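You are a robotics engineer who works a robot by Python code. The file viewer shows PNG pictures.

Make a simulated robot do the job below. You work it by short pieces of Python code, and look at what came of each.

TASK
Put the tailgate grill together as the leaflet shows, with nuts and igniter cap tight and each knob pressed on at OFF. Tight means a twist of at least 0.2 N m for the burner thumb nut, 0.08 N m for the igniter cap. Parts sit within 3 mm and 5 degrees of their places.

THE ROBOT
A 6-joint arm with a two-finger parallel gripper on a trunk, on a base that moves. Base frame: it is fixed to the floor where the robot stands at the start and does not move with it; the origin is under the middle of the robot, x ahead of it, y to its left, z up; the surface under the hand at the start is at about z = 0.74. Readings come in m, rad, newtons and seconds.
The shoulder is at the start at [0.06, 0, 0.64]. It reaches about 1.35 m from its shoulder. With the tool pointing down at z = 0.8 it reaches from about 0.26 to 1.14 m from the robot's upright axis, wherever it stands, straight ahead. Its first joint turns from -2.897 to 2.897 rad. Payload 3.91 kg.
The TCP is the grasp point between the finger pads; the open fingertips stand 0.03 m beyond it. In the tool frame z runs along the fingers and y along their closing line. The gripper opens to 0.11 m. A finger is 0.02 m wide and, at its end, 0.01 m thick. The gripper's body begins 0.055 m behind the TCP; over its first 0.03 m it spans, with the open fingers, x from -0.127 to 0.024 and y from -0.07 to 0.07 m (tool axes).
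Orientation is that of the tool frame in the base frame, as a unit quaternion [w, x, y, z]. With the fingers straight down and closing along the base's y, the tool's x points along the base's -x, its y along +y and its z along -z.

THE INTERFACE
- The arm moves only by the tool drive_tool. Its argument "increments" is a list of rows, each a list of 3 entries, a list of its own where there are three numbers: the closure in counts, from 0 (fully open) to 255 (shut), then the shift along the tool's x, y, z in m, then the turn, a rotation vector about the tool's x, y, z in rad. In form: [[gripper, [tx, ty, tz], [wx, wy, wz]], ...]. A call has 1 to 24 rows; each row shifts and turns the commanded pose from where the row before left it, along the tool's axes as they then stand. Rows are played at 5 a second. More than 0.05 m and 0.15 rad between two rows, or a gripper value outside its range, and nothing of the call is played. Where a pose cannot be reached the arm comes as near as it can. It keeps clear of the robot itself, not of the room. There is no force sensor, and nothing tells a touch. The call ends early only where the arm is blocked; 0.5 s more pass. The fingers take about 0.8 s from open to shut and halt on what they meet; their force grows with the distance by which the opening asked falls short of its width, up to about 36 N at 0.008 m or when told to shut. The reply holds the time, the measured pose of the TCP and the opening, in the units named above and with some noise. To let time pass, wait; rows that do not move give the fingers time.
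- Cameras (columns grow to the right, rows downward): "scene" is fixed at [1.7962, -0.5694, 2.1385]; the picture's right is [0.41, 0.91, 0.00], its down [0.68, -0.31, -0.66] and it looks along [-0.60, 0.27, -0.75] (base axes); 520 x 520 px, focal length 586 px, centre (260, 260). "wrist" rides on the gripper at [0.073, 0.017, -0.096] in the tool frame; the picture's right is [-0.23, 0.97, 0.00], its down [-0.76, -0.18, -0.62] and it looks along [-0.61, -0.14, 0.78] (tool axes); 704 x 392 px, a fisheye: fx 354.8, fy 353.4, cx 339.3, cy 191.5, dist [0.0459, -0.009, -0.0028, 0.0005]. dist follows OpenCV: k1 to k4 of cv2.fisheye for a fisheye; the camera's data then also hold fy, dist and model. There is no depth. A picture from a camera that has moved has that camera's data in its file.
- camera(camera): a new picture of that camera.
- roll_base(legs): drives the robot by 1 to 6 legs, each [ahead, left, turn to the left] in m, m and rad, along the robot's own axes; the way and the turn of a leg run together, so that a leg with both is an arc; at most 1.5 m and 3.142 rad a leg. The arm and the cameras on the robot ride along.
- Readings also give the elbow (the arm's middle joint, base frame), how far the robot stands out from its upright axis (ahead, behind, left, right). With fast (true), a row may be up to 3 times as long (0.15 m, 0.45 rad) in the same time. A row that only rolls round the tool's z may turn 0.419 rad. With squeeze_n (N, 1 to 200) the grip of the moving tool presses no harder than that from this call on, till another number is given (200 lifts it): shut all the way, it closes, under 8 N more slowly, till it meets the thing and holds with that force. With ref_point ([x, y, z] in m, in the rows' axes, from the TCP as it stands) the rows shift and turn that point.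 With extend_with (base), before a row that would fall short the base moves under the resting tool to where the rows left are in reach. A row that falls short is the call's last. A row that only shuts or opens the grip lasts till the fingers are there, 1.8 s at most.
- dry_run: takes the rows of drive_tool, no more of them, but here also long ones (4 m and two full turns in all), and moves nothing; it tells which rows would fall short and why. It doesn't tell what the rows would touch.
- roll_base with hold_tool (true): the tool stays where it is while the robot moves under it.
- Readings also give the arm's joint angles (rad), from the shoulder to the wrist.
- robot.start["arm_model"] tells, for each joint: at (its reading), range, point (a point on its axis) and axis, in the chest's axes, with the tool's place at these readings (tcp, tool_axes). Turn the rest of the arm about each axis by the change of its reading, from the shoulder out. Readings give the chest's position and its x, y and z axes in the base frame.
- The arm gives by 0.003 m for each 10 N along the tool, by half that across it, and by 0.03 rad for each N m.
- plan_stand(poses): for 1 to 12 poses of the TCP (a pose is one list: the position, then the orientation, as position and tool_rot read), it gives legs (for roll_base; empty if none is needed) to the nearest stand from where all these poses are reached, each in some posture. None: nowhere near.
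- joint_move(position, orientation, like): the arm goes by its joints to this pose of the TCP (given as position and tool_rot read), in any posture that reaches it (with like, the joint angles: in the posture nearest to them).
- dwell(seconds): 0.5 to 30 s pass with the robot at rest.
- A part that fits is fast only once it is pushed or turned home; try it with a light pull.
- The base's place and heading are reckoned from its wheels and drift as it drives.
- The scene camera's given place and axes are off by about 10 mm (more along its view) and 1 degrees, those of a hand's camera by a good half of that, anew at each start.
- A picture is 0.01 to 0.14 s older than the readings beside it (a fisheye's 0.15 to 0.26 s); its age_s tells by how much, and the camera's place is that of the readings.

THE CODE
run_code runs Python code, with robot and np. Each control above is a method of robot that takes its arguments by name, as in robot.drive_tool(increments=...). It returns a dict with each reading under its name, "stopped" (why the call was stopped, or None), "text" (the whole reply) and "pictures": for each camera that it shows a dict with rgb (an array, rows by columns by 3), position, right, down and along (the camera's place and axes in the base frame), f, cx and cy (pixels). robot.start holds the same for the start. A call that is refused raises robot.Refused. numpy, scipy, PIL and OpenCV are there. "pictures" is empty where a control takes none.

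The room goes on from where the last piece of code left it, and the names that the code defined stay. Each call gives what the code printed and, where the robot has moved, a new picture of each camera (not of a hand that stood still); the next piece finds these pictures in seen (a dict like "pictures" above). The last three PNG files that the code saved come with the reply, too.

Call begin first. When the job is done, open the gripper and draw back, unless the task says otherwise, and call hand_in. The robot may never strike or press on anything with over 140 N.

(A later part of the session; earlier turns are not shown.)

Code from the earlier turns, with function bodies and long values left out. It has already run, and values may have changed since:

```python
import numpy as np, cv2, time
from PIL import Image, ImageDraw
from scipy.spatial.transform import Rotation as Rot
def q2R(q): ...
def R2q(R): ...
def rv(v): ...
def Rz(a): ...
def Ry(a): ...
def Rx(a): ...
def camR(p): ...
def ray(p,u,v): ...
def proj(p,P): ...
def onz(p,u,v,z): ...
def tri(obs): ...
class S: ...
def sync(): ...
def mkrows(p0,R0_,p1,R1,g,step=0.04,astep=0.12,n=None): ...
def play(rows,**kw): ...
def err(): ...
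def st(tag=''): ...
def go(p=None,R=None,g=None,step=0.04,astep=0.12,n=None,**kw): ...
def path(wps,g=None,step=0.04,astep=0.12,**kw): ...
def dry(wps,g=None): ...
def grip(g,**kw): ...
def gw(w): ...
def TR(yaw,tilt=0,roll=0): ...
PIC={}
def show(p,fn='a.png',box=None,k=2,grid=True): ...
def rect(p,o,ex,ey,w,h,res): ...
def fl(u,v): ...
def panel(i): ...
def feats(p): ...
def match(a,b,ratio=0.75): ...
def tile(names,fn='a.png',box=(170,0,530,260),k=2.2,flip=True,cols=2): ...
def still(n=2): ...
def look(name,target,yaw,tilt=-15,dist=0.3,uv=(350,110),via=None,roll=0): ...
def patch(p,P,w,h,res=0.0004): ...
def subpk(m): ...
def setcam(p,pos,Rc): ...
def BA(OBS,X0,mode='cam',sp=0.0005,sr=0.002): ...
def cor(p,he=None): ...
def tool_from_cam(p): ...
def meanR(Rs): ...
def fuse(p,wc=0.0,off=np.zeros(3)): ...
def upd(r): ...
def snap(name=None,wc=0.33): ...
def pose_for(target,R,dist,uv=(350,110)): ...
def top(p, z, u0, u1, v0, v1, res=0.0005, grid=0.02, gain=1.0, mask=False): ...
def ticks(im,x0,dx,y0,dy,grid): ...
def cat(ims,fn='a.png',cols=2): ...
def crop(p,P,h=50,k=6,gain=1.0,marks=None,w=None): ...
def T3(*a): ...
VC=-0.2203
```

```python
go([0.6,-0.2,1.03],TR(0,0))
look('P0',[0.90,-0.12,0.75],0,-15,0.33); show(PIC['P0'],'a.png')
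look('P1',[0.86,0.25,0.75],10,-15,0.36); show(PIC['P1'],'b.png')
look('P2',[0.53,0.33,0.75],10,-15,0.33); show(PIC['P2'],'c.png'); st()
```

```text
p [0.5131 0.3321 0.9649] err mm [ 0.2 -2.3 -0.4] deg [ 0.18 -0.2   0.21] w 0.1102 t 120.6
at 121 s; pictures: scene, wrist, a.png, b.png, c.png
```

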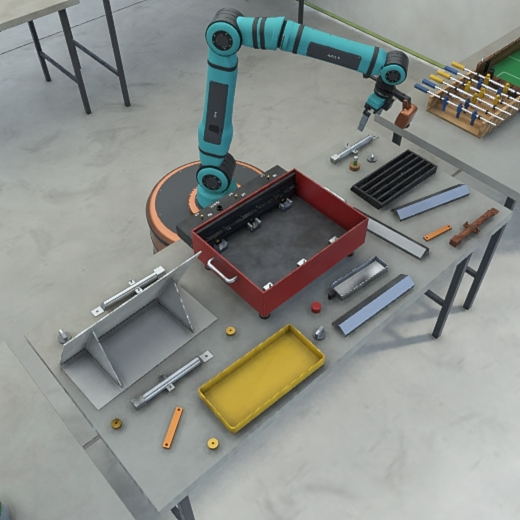

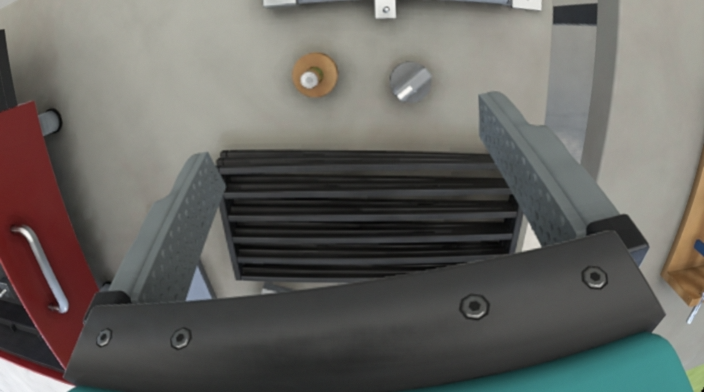

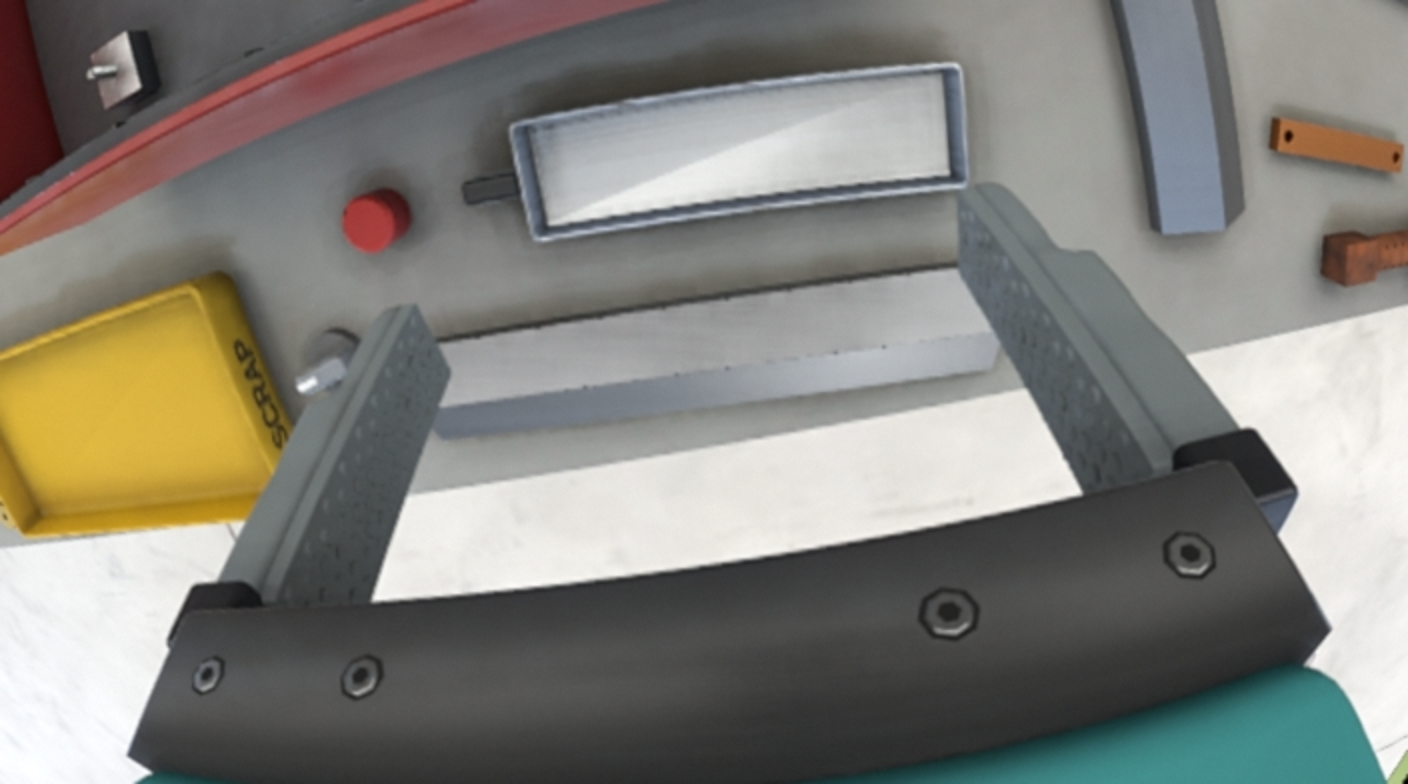

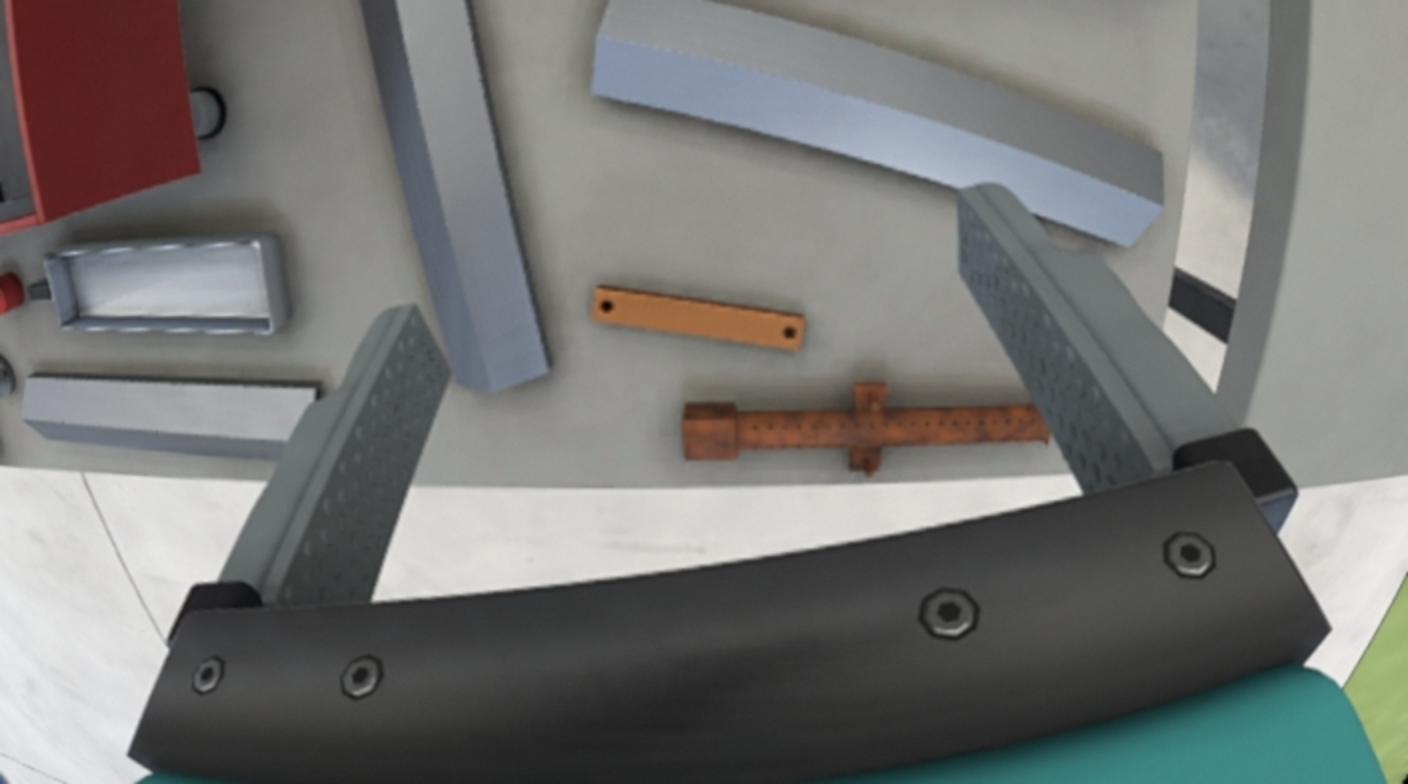

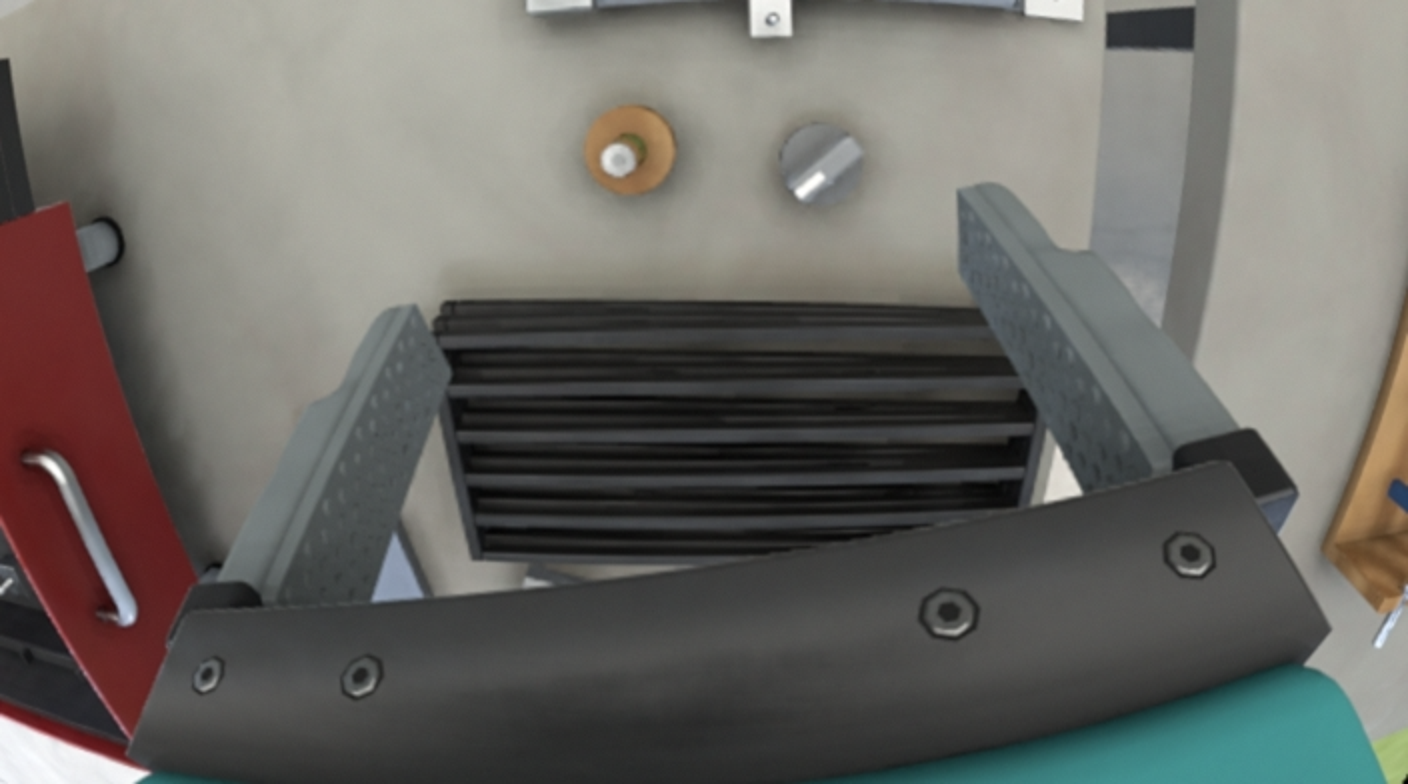

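```python
look('P3',[0.44,0.36,0.76],10,-12,0.26); show(PIC['P3'],'a.png')
look('P4',[0.45,0.36,0.76],90,-12,0.26)
AM=robot.start['arm_model']; AT=np.array(AM['at']); AP=np.array(AM['point']); AX=np.array(AM['axis']); RNG=np.array(AM['range'])
JI=[0,1,3,4,5,6]
def fk(q):
    R=np.eye(3); t=np.zeros(3); fr=[]
    for j in JI:
        Rj=rv(AX[j]/np.linalg.norm(AX[j])*(q[j]-AT[j])); t=t+R@(AP[j]-Rj@AP[j]); R=R@Rj; fr.append((R,t))
    return R@np.array(AM['tcp'])+t, R@np.array(AM['tool_axes']).T, fr
def chest(base=None):
    b=S.base if base is None else base
    Rb=Rz(b[2]); return np.array([b[0],b[1],0])+Rb@[0.0605,0,0.6395],Rb
def ik(p,R,q0=None,base=None):
    o,Rb=chest(base); pt=Rb.T@(np.asarray(p)-o); Rt=Rb.T@R; q=np.array(S.q if q0 is None else q0,float)
    for it in range(60):
        a,Ra,fr=fk(q); e=np.r_[pt-a,Rot.from_matrix(Rt@Ra.T).as_rotvec()]
        if abs(e).max()<1e-5: break
        J=np.zeros((6,6))
        for k,j in enumerate(JI):
            ax=fr[k][0]@AX[j]; pj=fr[k][0]@AP[j]+fr[k][1]; J[:,k]=np.r_[np.cross(ax,a-pj),ax]
        dq=np.linalg.solve(J.T@J+1e-5*np.eye(6),J.T@e); q[JI]+=dq*min(1,0.3/abs(dq).max())
    ok=abs(e).max()<1e-3 and np.all(q>=RNG[:,0]-1e-6) and np.all(q<=RNG[:,1]+1e-6)
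    return q,ok
def links(q,base=None):
    o,Rb=chest(base); a,Ra,fr=fk(q); W=lambda k,j:o+Rb@(fr[k][0]@AP[j]+fr[k][1])
    return dict(sh=W(1,1),el=W(2,3),fa=W(3,4),wr=W(4,5),fl=W(5,6),tcp=o+Rb@a)
q,ok=ik(S.cp,S.cR); print(q,ok,S.q,S.base); print(links(q),S.elbow)
go([0.6,0.1,1.05],TR(0,0))
```

```text
[-1.118  -0.0229  0.      1.9126 -0.1436  1.4074 -0.727 ] True [-1.124 -0.028  0.     1.915 -0.15   1.41  -0.723] [ 0.0017 -0.001  -0.3084]
{'sh': array([ 0.0577, -0.0188,  0.6402]), 'el': array([0.0788, 0.0054, 1.2339]), 'fa': array([0.2035, 0.1363, 1.2231]), 'wr': array([0.4476, 0.392 , 1.1068]), 'fl': array([0.4476, 0.3775, 1.0383]), 'tcp': array([0.4475, 0.3494, 0.9063])} [0.0775 0.0008 1.2354]
at 129 s; pictures: scene, wrist, a.png
```

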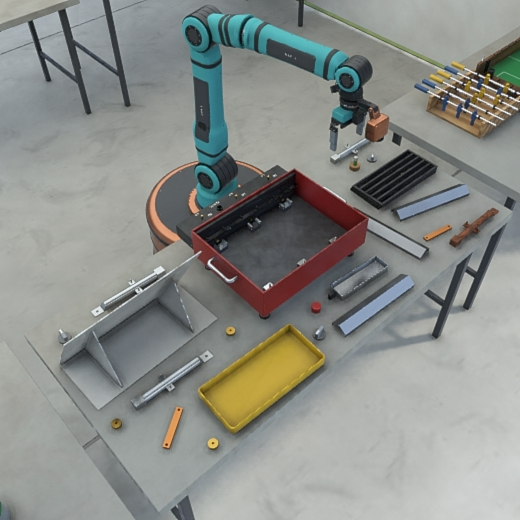

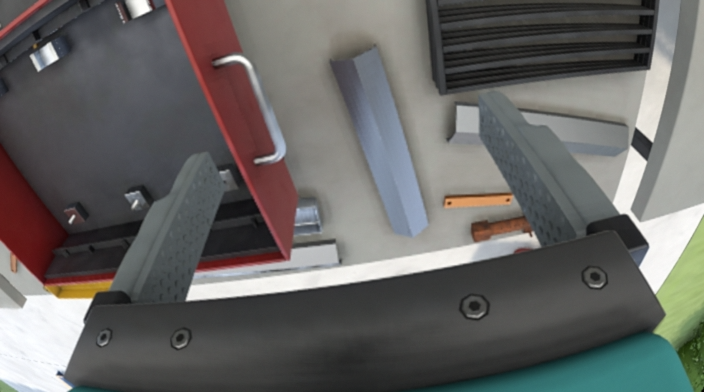

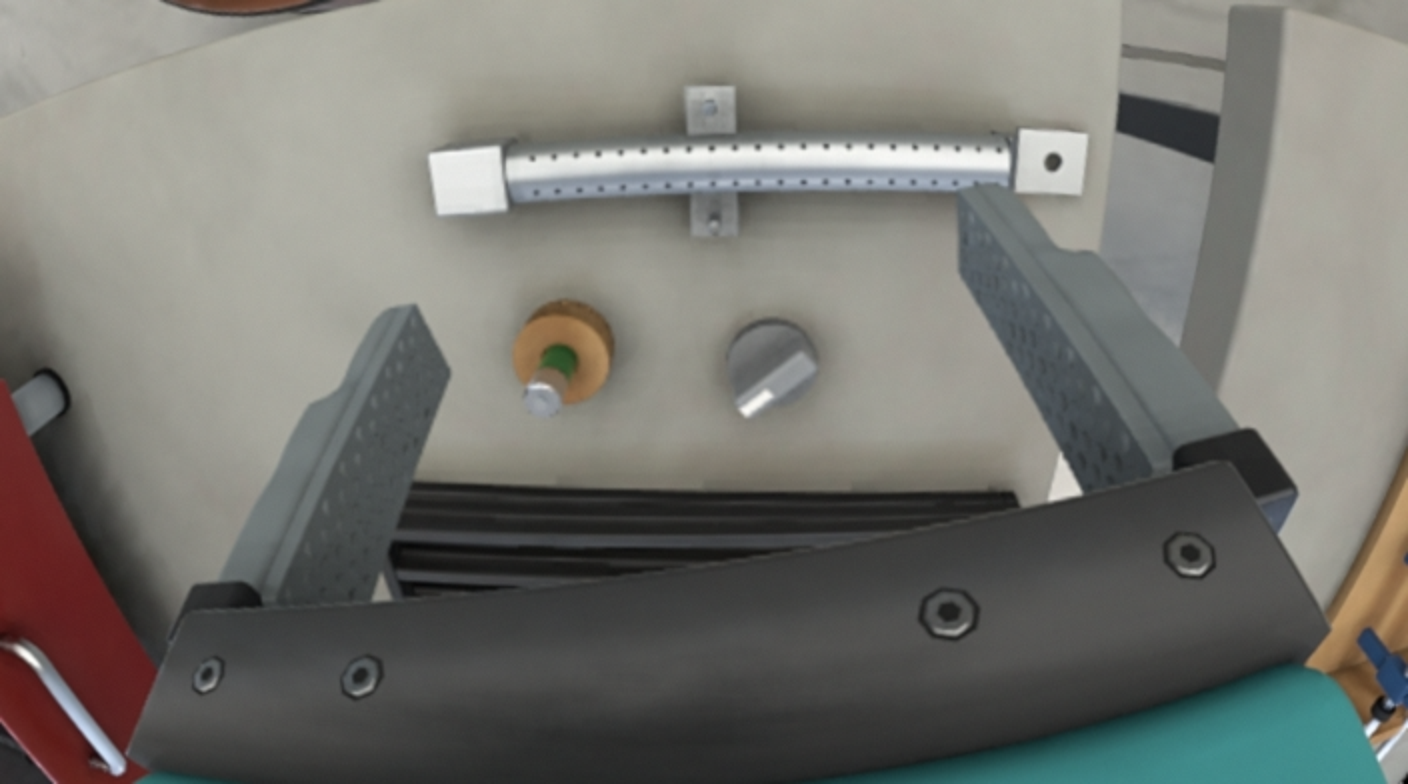

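```python
wps=[([0.72,-0.35,1.12],TR(-30,0)),([0.80,-0.55,1.12],TR(-70,0))]
print(dry(wps)); path(wps); still(); snap('P5'); show(PIC['P5'],'a.png')
wps=[([0.72,-0.72,1.12],TR(-20,-10))]
print(dry(wps)); path(wps); still(); snap('P6'); show(PIC['P6'],'b.png'); print(links(S.q))
```

```text
would fall short: row 3 (row 3: joint 5 at its end (1 is at the shoulder); short by 0.009 m and 0.035 rad; no clear posture reaches the last pose from here; it does with the base 0.2 m ahead and 0.0 to the left; it does with the tool turned by [-0.07, -0.524, 0.0] rad about the base axes; with extend_with the robot looks for a place from which the rows are in reach)
would fall short: row 1, 2 (row 1: joint 5 at its end (1 is at the shoulder); short by 0.084 m and 0.401 rad; no clear posture reaches the last pose from here; it does with the base 0.141 m ahead and -0.141 to the left; with extend_with the robot looks for a place from which the rows are in reach)
{'sh': array([ 0.0578, -0.0187,  0.6402]), 'el': array([ 0.3996, -0.2665,  1.0589]), 'fa': array([ 0.5119, -0.3479,  1.1753]), 'wr': array([ 0.7846, -0.5453,  1.3339]), 'fl': array([ 0.7855, -0.5454,  1.2639]), 'tcp': array([ 0.7873, -0.5454,  1.1289])}
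at 136 s; pictures: scene, wrist, a.png, b.png
```

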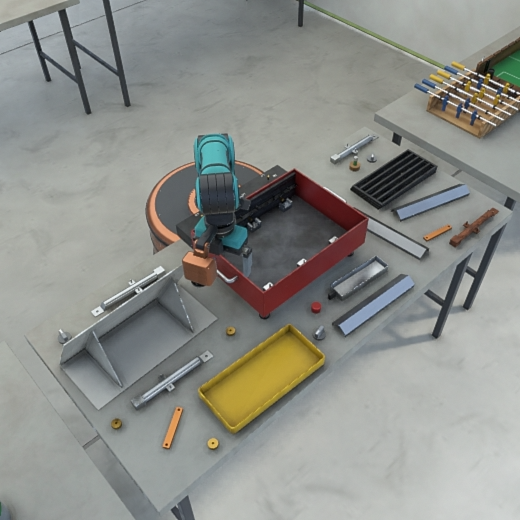

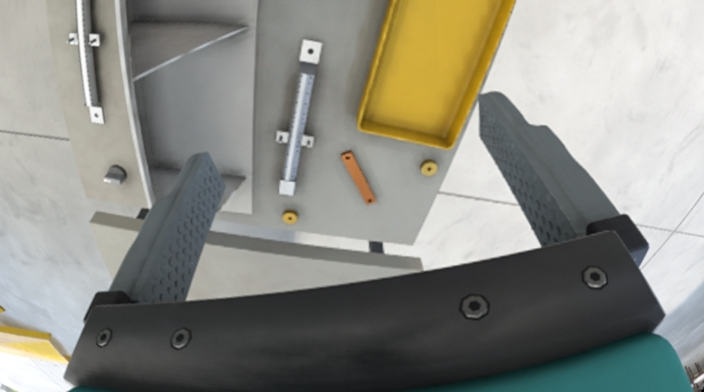

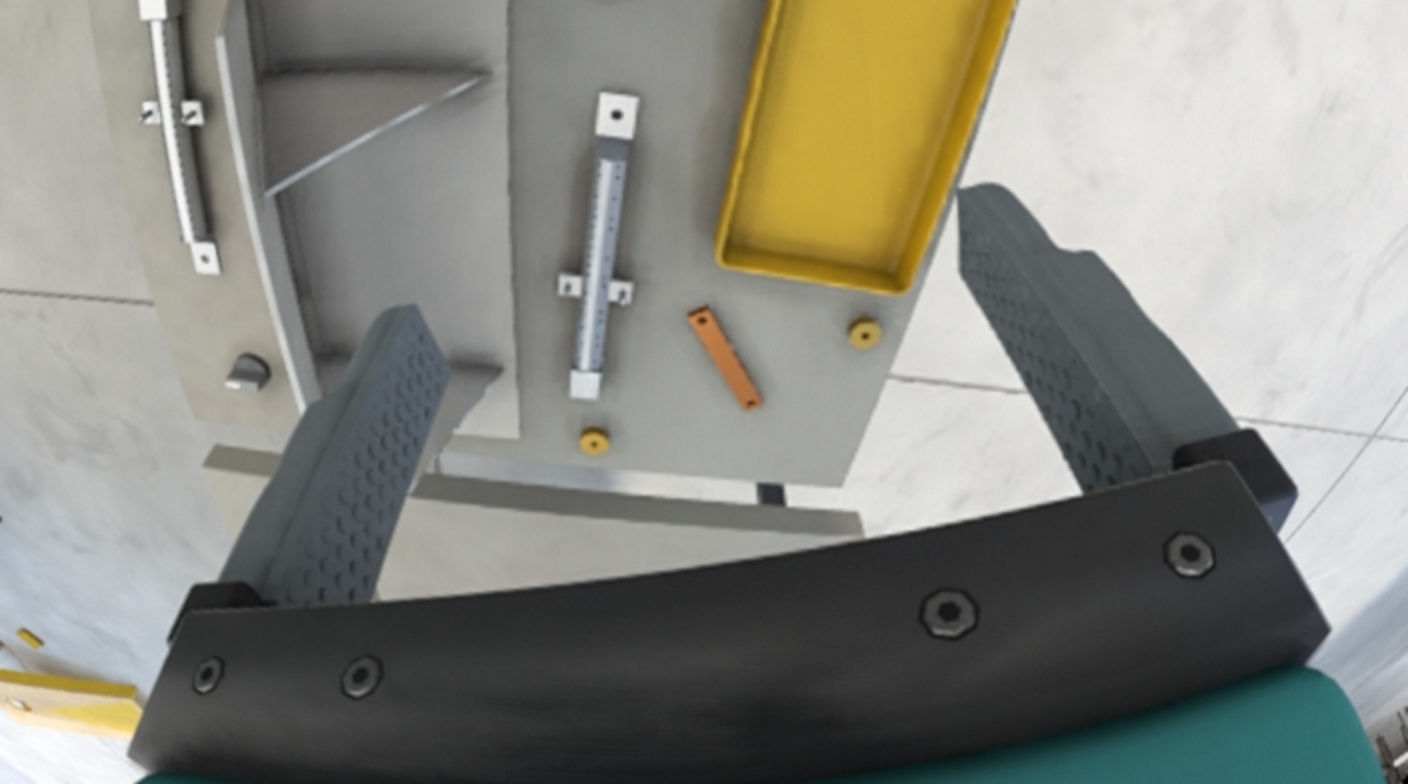

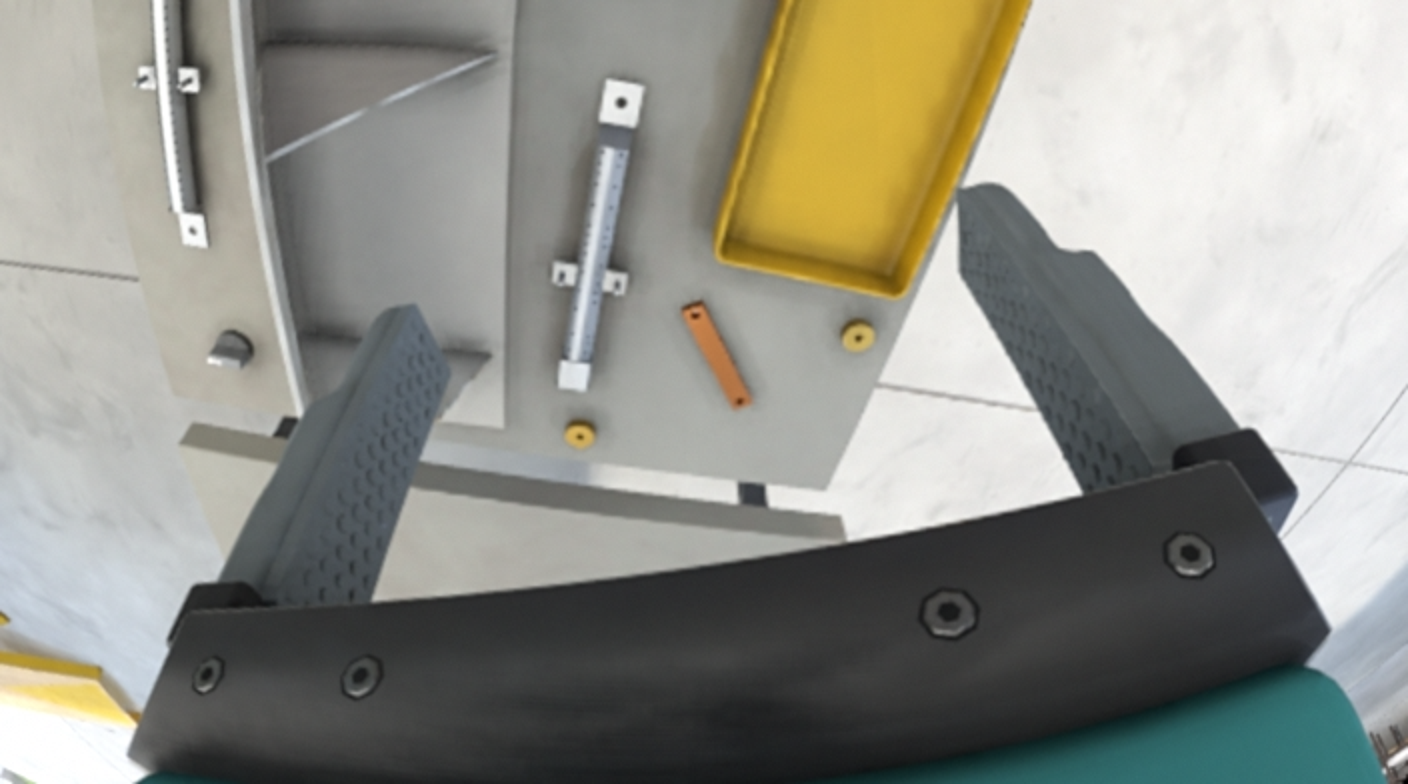

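```python
print(S.r['text']); st()
def sync():
    # commanded pose unknown: take it from the readings at rest in free air
    snap(); S.cp=S.mp.copy(); S.cR=S.mR.copy()
def play(rows,**kw):
    for i in range(0,len(rows),24):
        ch=rows[i:i+24]
        r=upd(robot.drive_tool(increments=ch,**kw))
        for g,t,w in ch:
            S.cp=S.cp+S.cR@np.array(t); S.cR=S.cR@rv(w); S.g=g
        if r['stopped'] or 'short' in r['text'] or 'block' in r['text']:
            print('STOPPED',r['stopped'],r['text']); sync(); raise RuntimeError('stopped')
    return r
sync(); go(S.cp+[-0.05,0.05,0]); still(); st()
go([0.6,-0.35,1.12],TR(-40,0)); still(); st(); snap('P7')
go([0.45,-0.5,1.12],TR(-10,5)); still(); st(); snap('P8')
cat([Image.fromarray(PIC[n]['rgb']).resize((1408,784),Image.BICUBIC) for n in ['P7','P8']],'a.png',1)
```

```text
clock: 135.8
position: [0.922, -0.2826, 1.1209]
tool_rot: [0.002, 0.404, 0.915, 0.003]
gripper_width: 0.1102
joint angles: [0.318, 0.714, 0.0, 0.419, 0.007, 2.0, 0.518]
elbow: [0.4626, -0.1307, 1.0607]
joints allow a turn about the tool's z of: [1.745, -2.793]
robot x, y, heading: [0.0019, -0.0004, 0.004]
stands out: [1.034, 0.304, 0.305, 0.401]
chest position: [0.0636, -0.0019, 0.6397]
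chest axes: [[1.0, 0.0, -0.0057], [0.0, 1.0, 0.0016], [0.0057, -0.0016, 1.0]]
 p [ 0.791  -0.5525  1.1204] err mm [ 71.  167.5   0.4] deg [ -6.72  -7.87 -45.46] w 0.1102 t 135.8
 p [ 0.7425 -0.5024  1.1199] err mm [ 1.2  0.  -0.3] deg [ 0.1  -0.07  0.04] w 0.1102 t 137.9
 p [ 0.5999 -0.3494  1.1211] err mm [-0.1  0.6  1.1] deg [-0.15  0.21 -0.05] w 0.1102 t 140.9
 p [ 0.4491 -0.5008  1.1197] err mm [-0.9 -0.8 -0.3] deg [0.01 0.06 0.13] w 0.1102 t 143.2
at 143 s; pictures: scene, wrist, a.png
```

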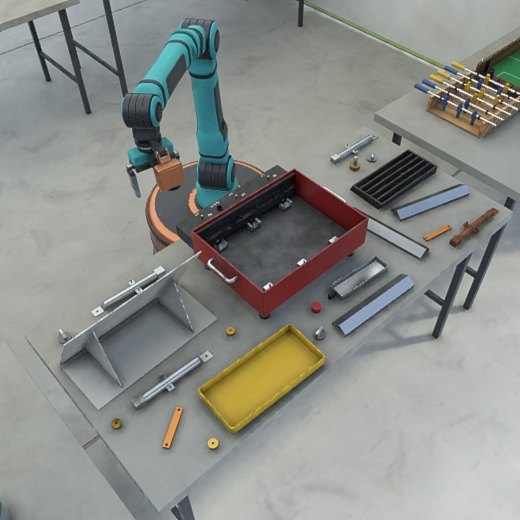

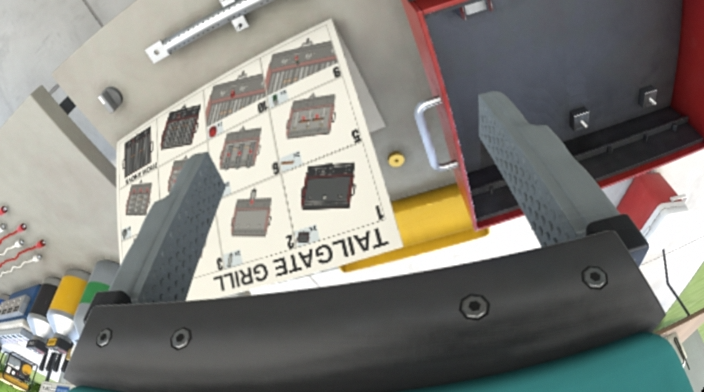

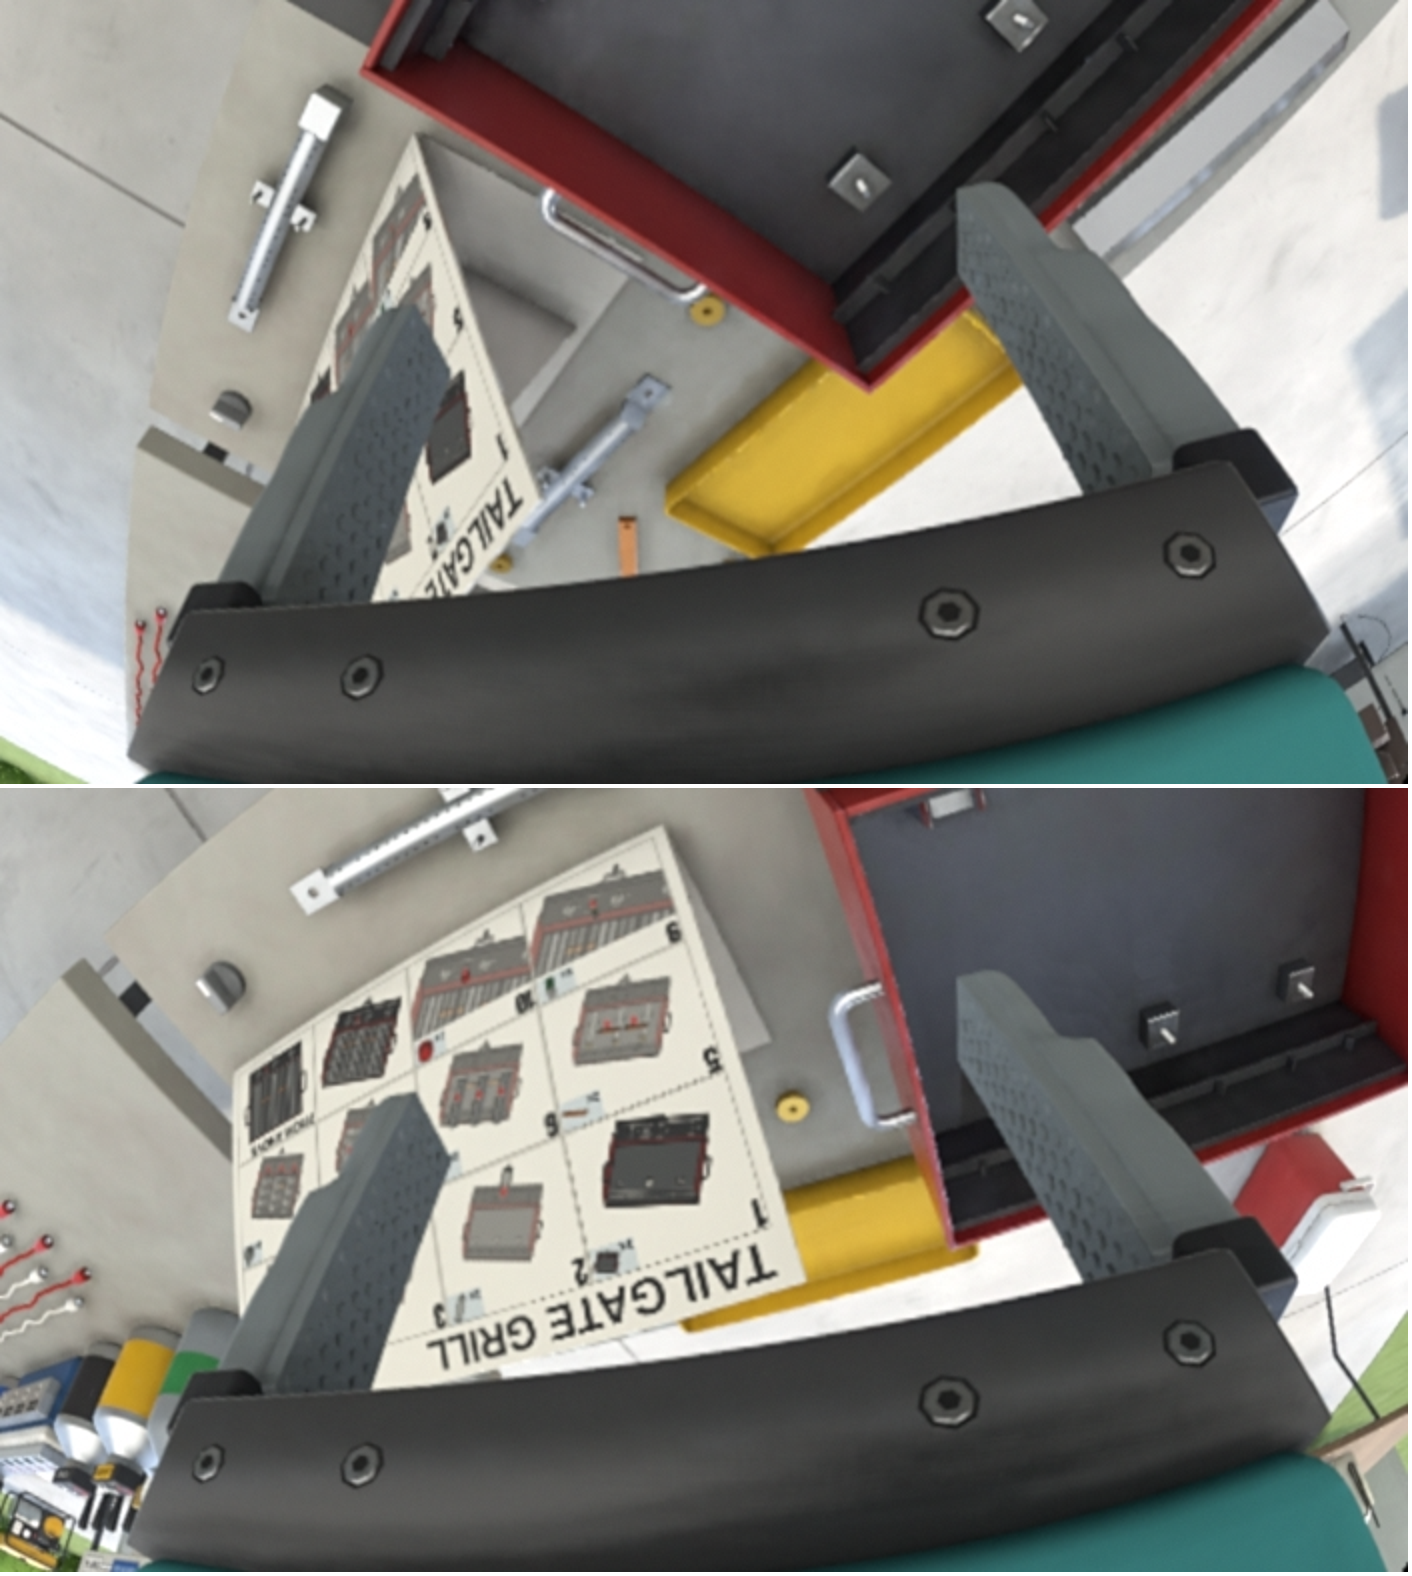

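```python
print('easel TL'); T3('P7',541/2,498/2,'P8',806/2,(1281-788)/2,'L1',170+360-152/2.2,260-72/2.2)
print('easel TR'); print(PIC['L4']['position']); d=ray(PIC['L4'],170+360-(1272-792)/2.2,260-(588-572)/2.2); o=PIC['L4']['position']
print('easel BL'); T3('P7',415/2,133/2,'P8',665/2,(825-788)/2)
print('rim corner'); T3('P7',869/2,393/2,'P8',953/2,(1248-788)/2,'G2',229/2,479/2); T3('P7',361/2,71/2,'G0',210/2,58/2,'G1',239/2,413/2)
print('nut1'); T3('P7',707/2,311/2,'P8',793/2,(1109-788)/2)
print('nut2'); T3('P5',594/2,443/2,'P7',503/2,563/2,'G0',96/2,486/2)
for k,(u,v,z) in dict(nut3=(865,336,.752),o1a=(701,321,.75),o1b=(751,403,.75),bBtab=(617,115,.745),bBhead=(585,385,.765),tray=(717,265,.77),tray2=(906,294,.77),tabc=(842,485,.74),eb=(520,438,.742),knobA=(248,372,.75),nextT=(862,513,.80)).items(): print(k,onz(PIC['P5'],u/2,v/2,z))
print(o+d*(1.02-o[2])/d[2], o+d*(0.66-o[0])/d[0])
```

```text
easel TL
[ 646.9 -517.5 1005.8] [0.1, 0.2, 0.4]
easel TR
[ 0.4494 -0.8873  1.0133]
easel BL
[ 498.7 -523.5  749.6] [0.6, 0.7]
rim corner
[ 801.1 -433.6  901.9] [1.3, 0.8, 0.9]
[ 480.7 -436.   898.8] [0.7, 0.9, 0.5]
nut1
[ 752.  -519.7  757.5] [0.2, 0.2]
nut2
[ 777.1 -921.8  751.9] [0.9, 1.0, 0.5]
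nut3 [ 0.9865 -0.774   0.752 ]
o1a [ 0.8515 -0.7797  0.75  ]
o1b [ 0.9084 -0.8591  0.75  ]
bBtab [ 0.7696 -0.6226  0.745 ]
bBhead [ 0.765  -0.8452  0.765 ]
tray [ 0.8523 -0.7164  0.77  ]
tray2 [ 0.9992 -0.7192  0.77  ]
tabc [ 1.0258 -0.9635  0.74  ]
eb [ 0.7067 -0.9369  0.742 ]
knobA [ 0.4453 -0.8847  0.75  ]
nextT [ 1.0262 -0.9364  0.8   ]
[ 0.2689 -0.8443  1.02  ] [ 0.66   -0.9376  1.0055]
at 143 s; pictures: none, as the robot has not moved
```

```python
ZT=0.743
def abox(u0,u1,v0,v1,z0,z1): return (np.array([u0+u1,v0+v1,z0+z1])/2,np.eye(3),np.array([u1-u0,v1-v0,z1-z0])/2)
a_,b_=np.array([0.497,-0.7275,0.743]),np.array([0.652,-0.7275,1.008]); L_=np.linalg.norm(b_-a_); ez=(b_-a_)/L_
OB={'easel':((a_+b_)/2,np.array([np.cross([0,1,0],ez),[0,1,0],ez]).T,np.array([0.006,0.212,L_/2])),
 'gusset':abox(0.53,0.66,-0.86,-0.60,0.74,0.83),
 'table':abox(0.365,1.03,-0.965,0.49,0.68,ZT),'tabR':abox(0.33,1.06,-2.2,-0.975,0.70,0.80),'tabL':abox(0.3,1.2,0.505,1.8,0.70,0.80),
 'wallF':abox(0.478,0.492,-0.436,-0.004,0.79,0.901),'wallB':abox(0.79,0.803,-0.436,-0.004,0.79,0.901),'wallR':abox(0.478,0.803,-0.437,-0.43,0.79,0.901),'wallL':abox(0.478,0.803,-0.01,-0.003,0.79,0.901),
 'floor':abox(0.478,0.803,-0.436,-0.004,0.78,0.797),'panel':abox(0.397,0.478,-0.436,-0.004,0.80,0.866),'hR':abox(0.585,0.695,-0.475,-0.436,0.85,0.875),'hL':abox(0.585,0.695,-0.004,0.035,0.85,0.875)}
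def gridpts(x0,x1,y0,y1,z0,z1,s=0.012):
    g=np.meshgrid(*[np.linspace(a,b,max(2,int(np.ceil((b-a)/s))+1)) for a,b in((x0,x1),(y0,y1),(z0,z1))]); return np.stack([x.ravel() for x in g],1)
HAND=np.vstack([gridpts(-0.127,0.024,-0.07,0.07,-0.085,-0.055),gridpts(-0.14,0.035,-0.06,0.06,-0.14,-0.085,0.02),gridpts(0.024,0.10,-0.02,0.05,-0.135,-0.075,0.02)])
def fing(w): return np.vstack([gridpts(-.01,.01,w/2,w/2+.01,0.0,0.03,0.01),gridpts(-.01,.01,-w/2-.01,-w/2,0.0,0.03,0.01),gridpts(-.011,.011,w/2,w/2+.016,-0.055,0.0,0.01),gridpts(-.011,.011,-w/2-.016,-w/2,-0.055,0.0,0.01)])
def bd(P,box):
    c_,R_,h=box; d=abs((P-c_)@R_)-h; return np.linalg.norm(np.maximum(d,0),axis=1)+np.minimum(d.max(1),0)
def clear(p,R,q=None,base=None,w=None,parts=('arm','hand','fing')):
    q,ok=ik(p,R,q,base); L=links(q,base); out={}
    if 'arm' in parts:
        Ps=[];rs=[]
        for a,b,r0,r1 in[('sh','el',.07,.055),('el','fa',.06,.05),('fa','wr',.047,.047),('wr','wr',.062,.062),('wr','fl',.048,.048)]:
            t=np.linspace(0,1,14)[:,None]; Ps.append(L[a]*(1-t)+L[b]*t); rs.append((r0*(1-t)+r1*t).ravel())
        Ps=np.vstack(Ps); rs=np.concatenate(rs)
        out['arm']=min(((bd(Ps,b)-rs).min(),k) for k,b in OB.items())
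    if 'hand' in parts: out['hand']=min((bd(p+HAND@R.T,b).min(),k) for k,b in OB.items())
    if 'fing' in parts: out['fing']=min((bd(p+fing(S.w if w is None else w)@R.T,b).min(),k) for k,b in OB.items())
    return q,ok,out
def seed(p,R,base):
    d=np.asarray(p)[:2]-base[:2]; az=np.arctan2(d[1],d[0]); yaw=np.arctan2(-R[1,0],-R[0,0])
    q7=-((yaw-az+np.pi)%(2*np.pi)-np.pi)
    return np.array([-((az-base[2]+np.pi)%(2*np.pi)-np.pi),0.5,0,1.2,0,1.4,q7])
def fmt(o): return ' '.join('%s %.0f(%s)'%(k,v[0]*1000,v[1]) for k,v in o.items())
tg={'burnerB':([0.767,-0.72,0.777],[90,-90]),'nut2':([0.777,-0.922,0.776],[-90,-45,0,90]),'nut1':([0.752,-0.52,0.776],[-90,-45,0]),'or1':([0.88,-0.82,0.776],[-55,125]),'nut3':([0.9865,-0.774,0.776],[0,-45])}
for k,(p,yaws) in tg.items():
    out=[]
    for bu,bv in [(0.05,-0.9),(0.05,-0.6),(0.05,-0.3),(0.05,0),(0.2,-0.58),(0.2,-0.3),(0.2,0.0),(0.2,0.14)]:
        for y in yaws:
            base=np.array([bu,bv,0]); R=TR(y,0); q,ok,o=clear(np.array(p),R,seed(p,R,base),base,0.04,('arm','hand'))
            if ok: out.append((min(v[0] for v in o.values()),bu,bv,y,fmt(o)))
    out.sort(reverse=True); print(k); [print('   ',x[1:]) for x in out[:4]]
```

```text
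burnerB
    (0.2, -0.3, 90, 'arm 0(easel) hand 37(gusset)')
    (0.2, -0.3, -90, 'arm 0(easel) hand 37(gusset)')
    (0.2, -0.58, 90, 'arm -6(easel) hand 37(gusset)')
    (0.2, -0.58, -90, 'arm -6(easel) hand 37(gusset)')
nut2
    (0.2, -0.58, 0, 'arm 4(easel) hand 30(gusset)')
    (0.2, -0.58, -45, 'arm 4(easel) hand 31(tabR)')
    (0.2, -0.58, 90, 'arm 4(easel) hand 42(tabR)')
    (0.2, -0.58, -90, 'arm 4(easel) hand 31(tabR)')
nut1
    (0.2, 0.14, -90, 'arm -0(table) hand -1(wallB)')
    (0.2, 0.0, -90, 'arm 11(table) hand -1(wallB)')
    (0.05, 0, -90, 'arm 10(easel) hand -1(wallB)')
    (0.2, -0.3, -90, 'arm -3(easel) hand -1(wallB)')
or1
    (0.05, -0.9, -55, 'arm 27(easel) hand 33(tabR)')
    (0.05, -0.9, 125, 'arm 27(easel) hand 68(tabR)')
    (0.05, -0.6, -55, 'arm 24(easel) hand 33(tabR)')
    (0.05, -0.6, 125, 'arm 24(easel) hand 68(tabR)')
nut3
    (0.05, -0.9, -45, 'arm 38(easel) hand 69(tabR)')
    (0.05, -0.9, 0, 'arm 38(easel) hand 88(table)')
    (0.05, -0.6, -45, 'arm 35(easel) hand 69(tabR)')
    (0.05, -0.6, 0, 'arm 35(easel) hand 88(table)')
at 143 s; pictures: none, as the robot has not moved
```

```python
def tipR(p_tip,R): return np.asarray(p_tip)-R@np.array([0,0,0.024])
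for k,pt,cands in [('burnerB',[0.767,-0.735,0.754],[(y,t,r) for y in(90,-90) for t in (0,-15,15,-30,30) for r in (0,-10,10,-18,18)]),
                   ('nut2',[0.777,-0.922,0.752],[(y,t,0) for y in(0,-30,-60,30,180,150) for t in (0,-12,12,-20,20)]),
                   ('nut1',[0.752,-0.52,0.752],[(y,t,0) for y in(0,-30,-60,-90,-120) for t in (0,-12,12,-20,20)])]:
    out=[]
    for bu,bv in [(0.05,-0.9),(0.05,-0.6),(0.05,-0.3),(0.05,0),(0.17,-0.58),(0.17,-0.3),(0.17,0.0)]:
        for y,t,r in cands:
            base=np.array([bu,bv,0]); R=TR(y,t,r); p=tipR(pt,R); q,ok,o=clear(p,R,seed(p,R,base),base,0.04,('arm','hand'))
            if ok: out.append((min(v[0] for v in o.values()),bu,bv,y,t,r,fmt(o)))
    out.sort(reverse=True); print(k); [print('   ',x[1:]) for x in out[:7]]
    if k=='burnerB':
        for sel in (lambda x:x[5]==0,lambda x:abs(x[5])==10 and x[4]==0,lambda x:abs(x[5])==18 and x[4]==0): [print('   *',x[1:]) for x in [x for x in out if sel(x)][:3]]
```

```text
burnerB
    (0.17, -0.58, 90, 0, 18, 'arm 22(easel) hand 65(table)')
    (0.17, -0.58, -90, 0, -18, 'arm 22(easel) hand 65(table)')
    (0.17, -0.3, -90, 15, -18, 'arm 19(easel) hand 56(table)')
    (0.17, -0.3, 90, -15, 18, 'arm 19(easel) hand 30(table)')
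    (0.17, -0.58, 90, 15, 18, 'arm 19(easel) hand 56(table)')
    (0.17, -0.58, -90, -15, -18, 'arm 19(easel) hand 30(table)')
    (0.17, -0.3, 90, 0, 18, 'arm 18(panel) hand 65(table)')
   * (0.17, -0.3, 90, 0, 0, 'arm -2(easel) hand 37(gusset)')
   * (0.17, -0.3, -90, 0, 0, 'arm -2(easel) hand 37(gusset)')
   * (0.17, -0.58, 90, 0, 0, 'arm -6(easel) hand 37(gusset)')
   * (0.17, -0.3, 90, 0, 10, 'arm 14(easel) hand 54(gusset)')
   * (0.17, -0.3, -90, 0, -10, 'arm 14(easel) hand 54(gusset)')
   * (0.17, -0.58, 90, 0, 10, 'arm 11(easel) hand 54(gusset)')
   * (0.17, -0.58, 90, 0, 18, 'arm 22(easel) hand 65(table)')
   * (0.17, -0.58, -90, 0, -18, 'arm 22(easel) hand 65(table)')
   * (0.17, -0.3, 90, 0, 18, 'arm 18(panel) hand 65(table)')
nut2
    (0.17, -0.58, 30, -20, 0, 'arm 24(easel) hand 25(tabR)')
    (0.17, -0.58, 180, 12, 0, 'arm 20(easel) hand 24(tabR)')
    (0.17, -0.58, 30, -12, 0, 'arm 17(easel) hand 27(tabR)')
    (0.17, -0.58, 180, 20, 0, 'arm 28(easel) hand 11(tabR)')
    (0.05, -0.9, 150, 20, 0, 'arm 9(easel) hand 11(tabR)')
    (0.05, -0.9, 30, -20, 0, 'arm 9(easel) hand 25(tabR)')
    (0.05, -0.6, 180, 20, 0, 'arm 8(easel) hand 11(tabR)')
nut1
    (0.17, -0.3, -30, -20, 0, 'arm 14(easel) hand 10(wallR)')
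    (0.17, -0.58, -30, -20, 0, 'arm 10(easel) hand 10(wallR)')
    (0.05, 0, -30, -20, 0, 'arm 22(easel) hand 10(wallR)')
    (0.17, 0.0, -30, -20, 0, 'arm 7(panel) hand 10(wallR)')
    (0.17, 0.0, -60, -20, 0, 'arm 7(easel) hand 6(wallR)')
    (0.17, 0.0, 0, -20, 0, 'arm 8(panel) hand 4(hR)')
    (0.17, -0.3, 0, -20, 0, 'arm 31(easel) hand 4(hR)')
at 143 s; pictures: none, as the robot has not moved
```

```python
def chk(wps,minc=0.012,parts=('arm','hand','fing'),w=None,verbose=False):
    p,R,q=S.cp,S.cR,S.q; worst={}
    for wp in wps:
        p1=p if wp[0] is None else np.array(wp[0],float); R1=R if wp[1] is None else wp[1]
        dv=Rot.from_matrix(R.T@R1).as_rotvec(); n=max(1,int(np.ceil(max(np.linalg.norm(p1-p)/0.025,np.linalg.norm(dv)/0.15))))
        for i in range(1,n+1):
            pp=p+(p1-p)*i/n; RR=R@rv(dv*i/n); q,ok,o=clear(pp,RR,q,None,w,parts)
            if not ok or q[5]>1.985 or abs(q[6])>2.97: raise RuntimeError('IK fails at %s q %s'%(pp,q))
            for k,v in o.items():
                if k not in worst or v[0]<worst[k][0]: worst[k]=v+(pp,)
        p,R=p1,R1
    if verbose: print('clear:',fmt(worst))
    for k,v in worst.items():
        if v[0]<minc: raise RuntimeError('clearance %s %s'%(k,v))
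    return q
def mv(wps,minc=0.012,parts=('arm','hand','fing'),g=None,step=0.04,astep=0.12,settle=2,verbose=False,**kw):
    chk(wps,minc,parts,None if g is None else max(S.w,0.11*(1-g/255)),verbose)
    path(wps,g,step,astep,**kw)
    if settle: still(settle)
    if np.linalg.norm(S.p-S.cp)>0.006: st('OFF TARGET'); raise RuntimeError('off target')
def look(name,target,yaw,tilt=-15,dist=0.3,uv=(350,110),via=None,roll=0,**kw):
    R=TR(yaw,tilt,roll); tp=pose_for(target,R,dist,uv)
    mv((via or [])+[(tp,R)],**kw); return snap(name)
mv([([0.30,-0.62,1.45],TR(-75,40))]); snap('E0')
mv([([0.10,-0.65,1.45],TR(-130,40))]); snap('E1')
mv([([0.35,-0.5,1.45],TR(-60,40)),([0.75,-0.1,1.45],TR(0,40))]); snap('E2')
mv([([0.42,0.5,1.45],TR(70,40))]); snap('E3')
cat([Image.fromarray(PIC[n]['rgb'][::-1,::-1][90:]).resize((1408,604),Image.BICUBIC) for n in ['E0','E1']],'a.png',1)
cat([Image.fromarray(PIC[n]['rgb'][::-1,::-1][90:]).resize((1408,604),Image.BICUBIC) for n in ['E2','E3']],'b.png',1)
```

```text
at 162 s; pictures: scene, wrist, a.png, b.png
```

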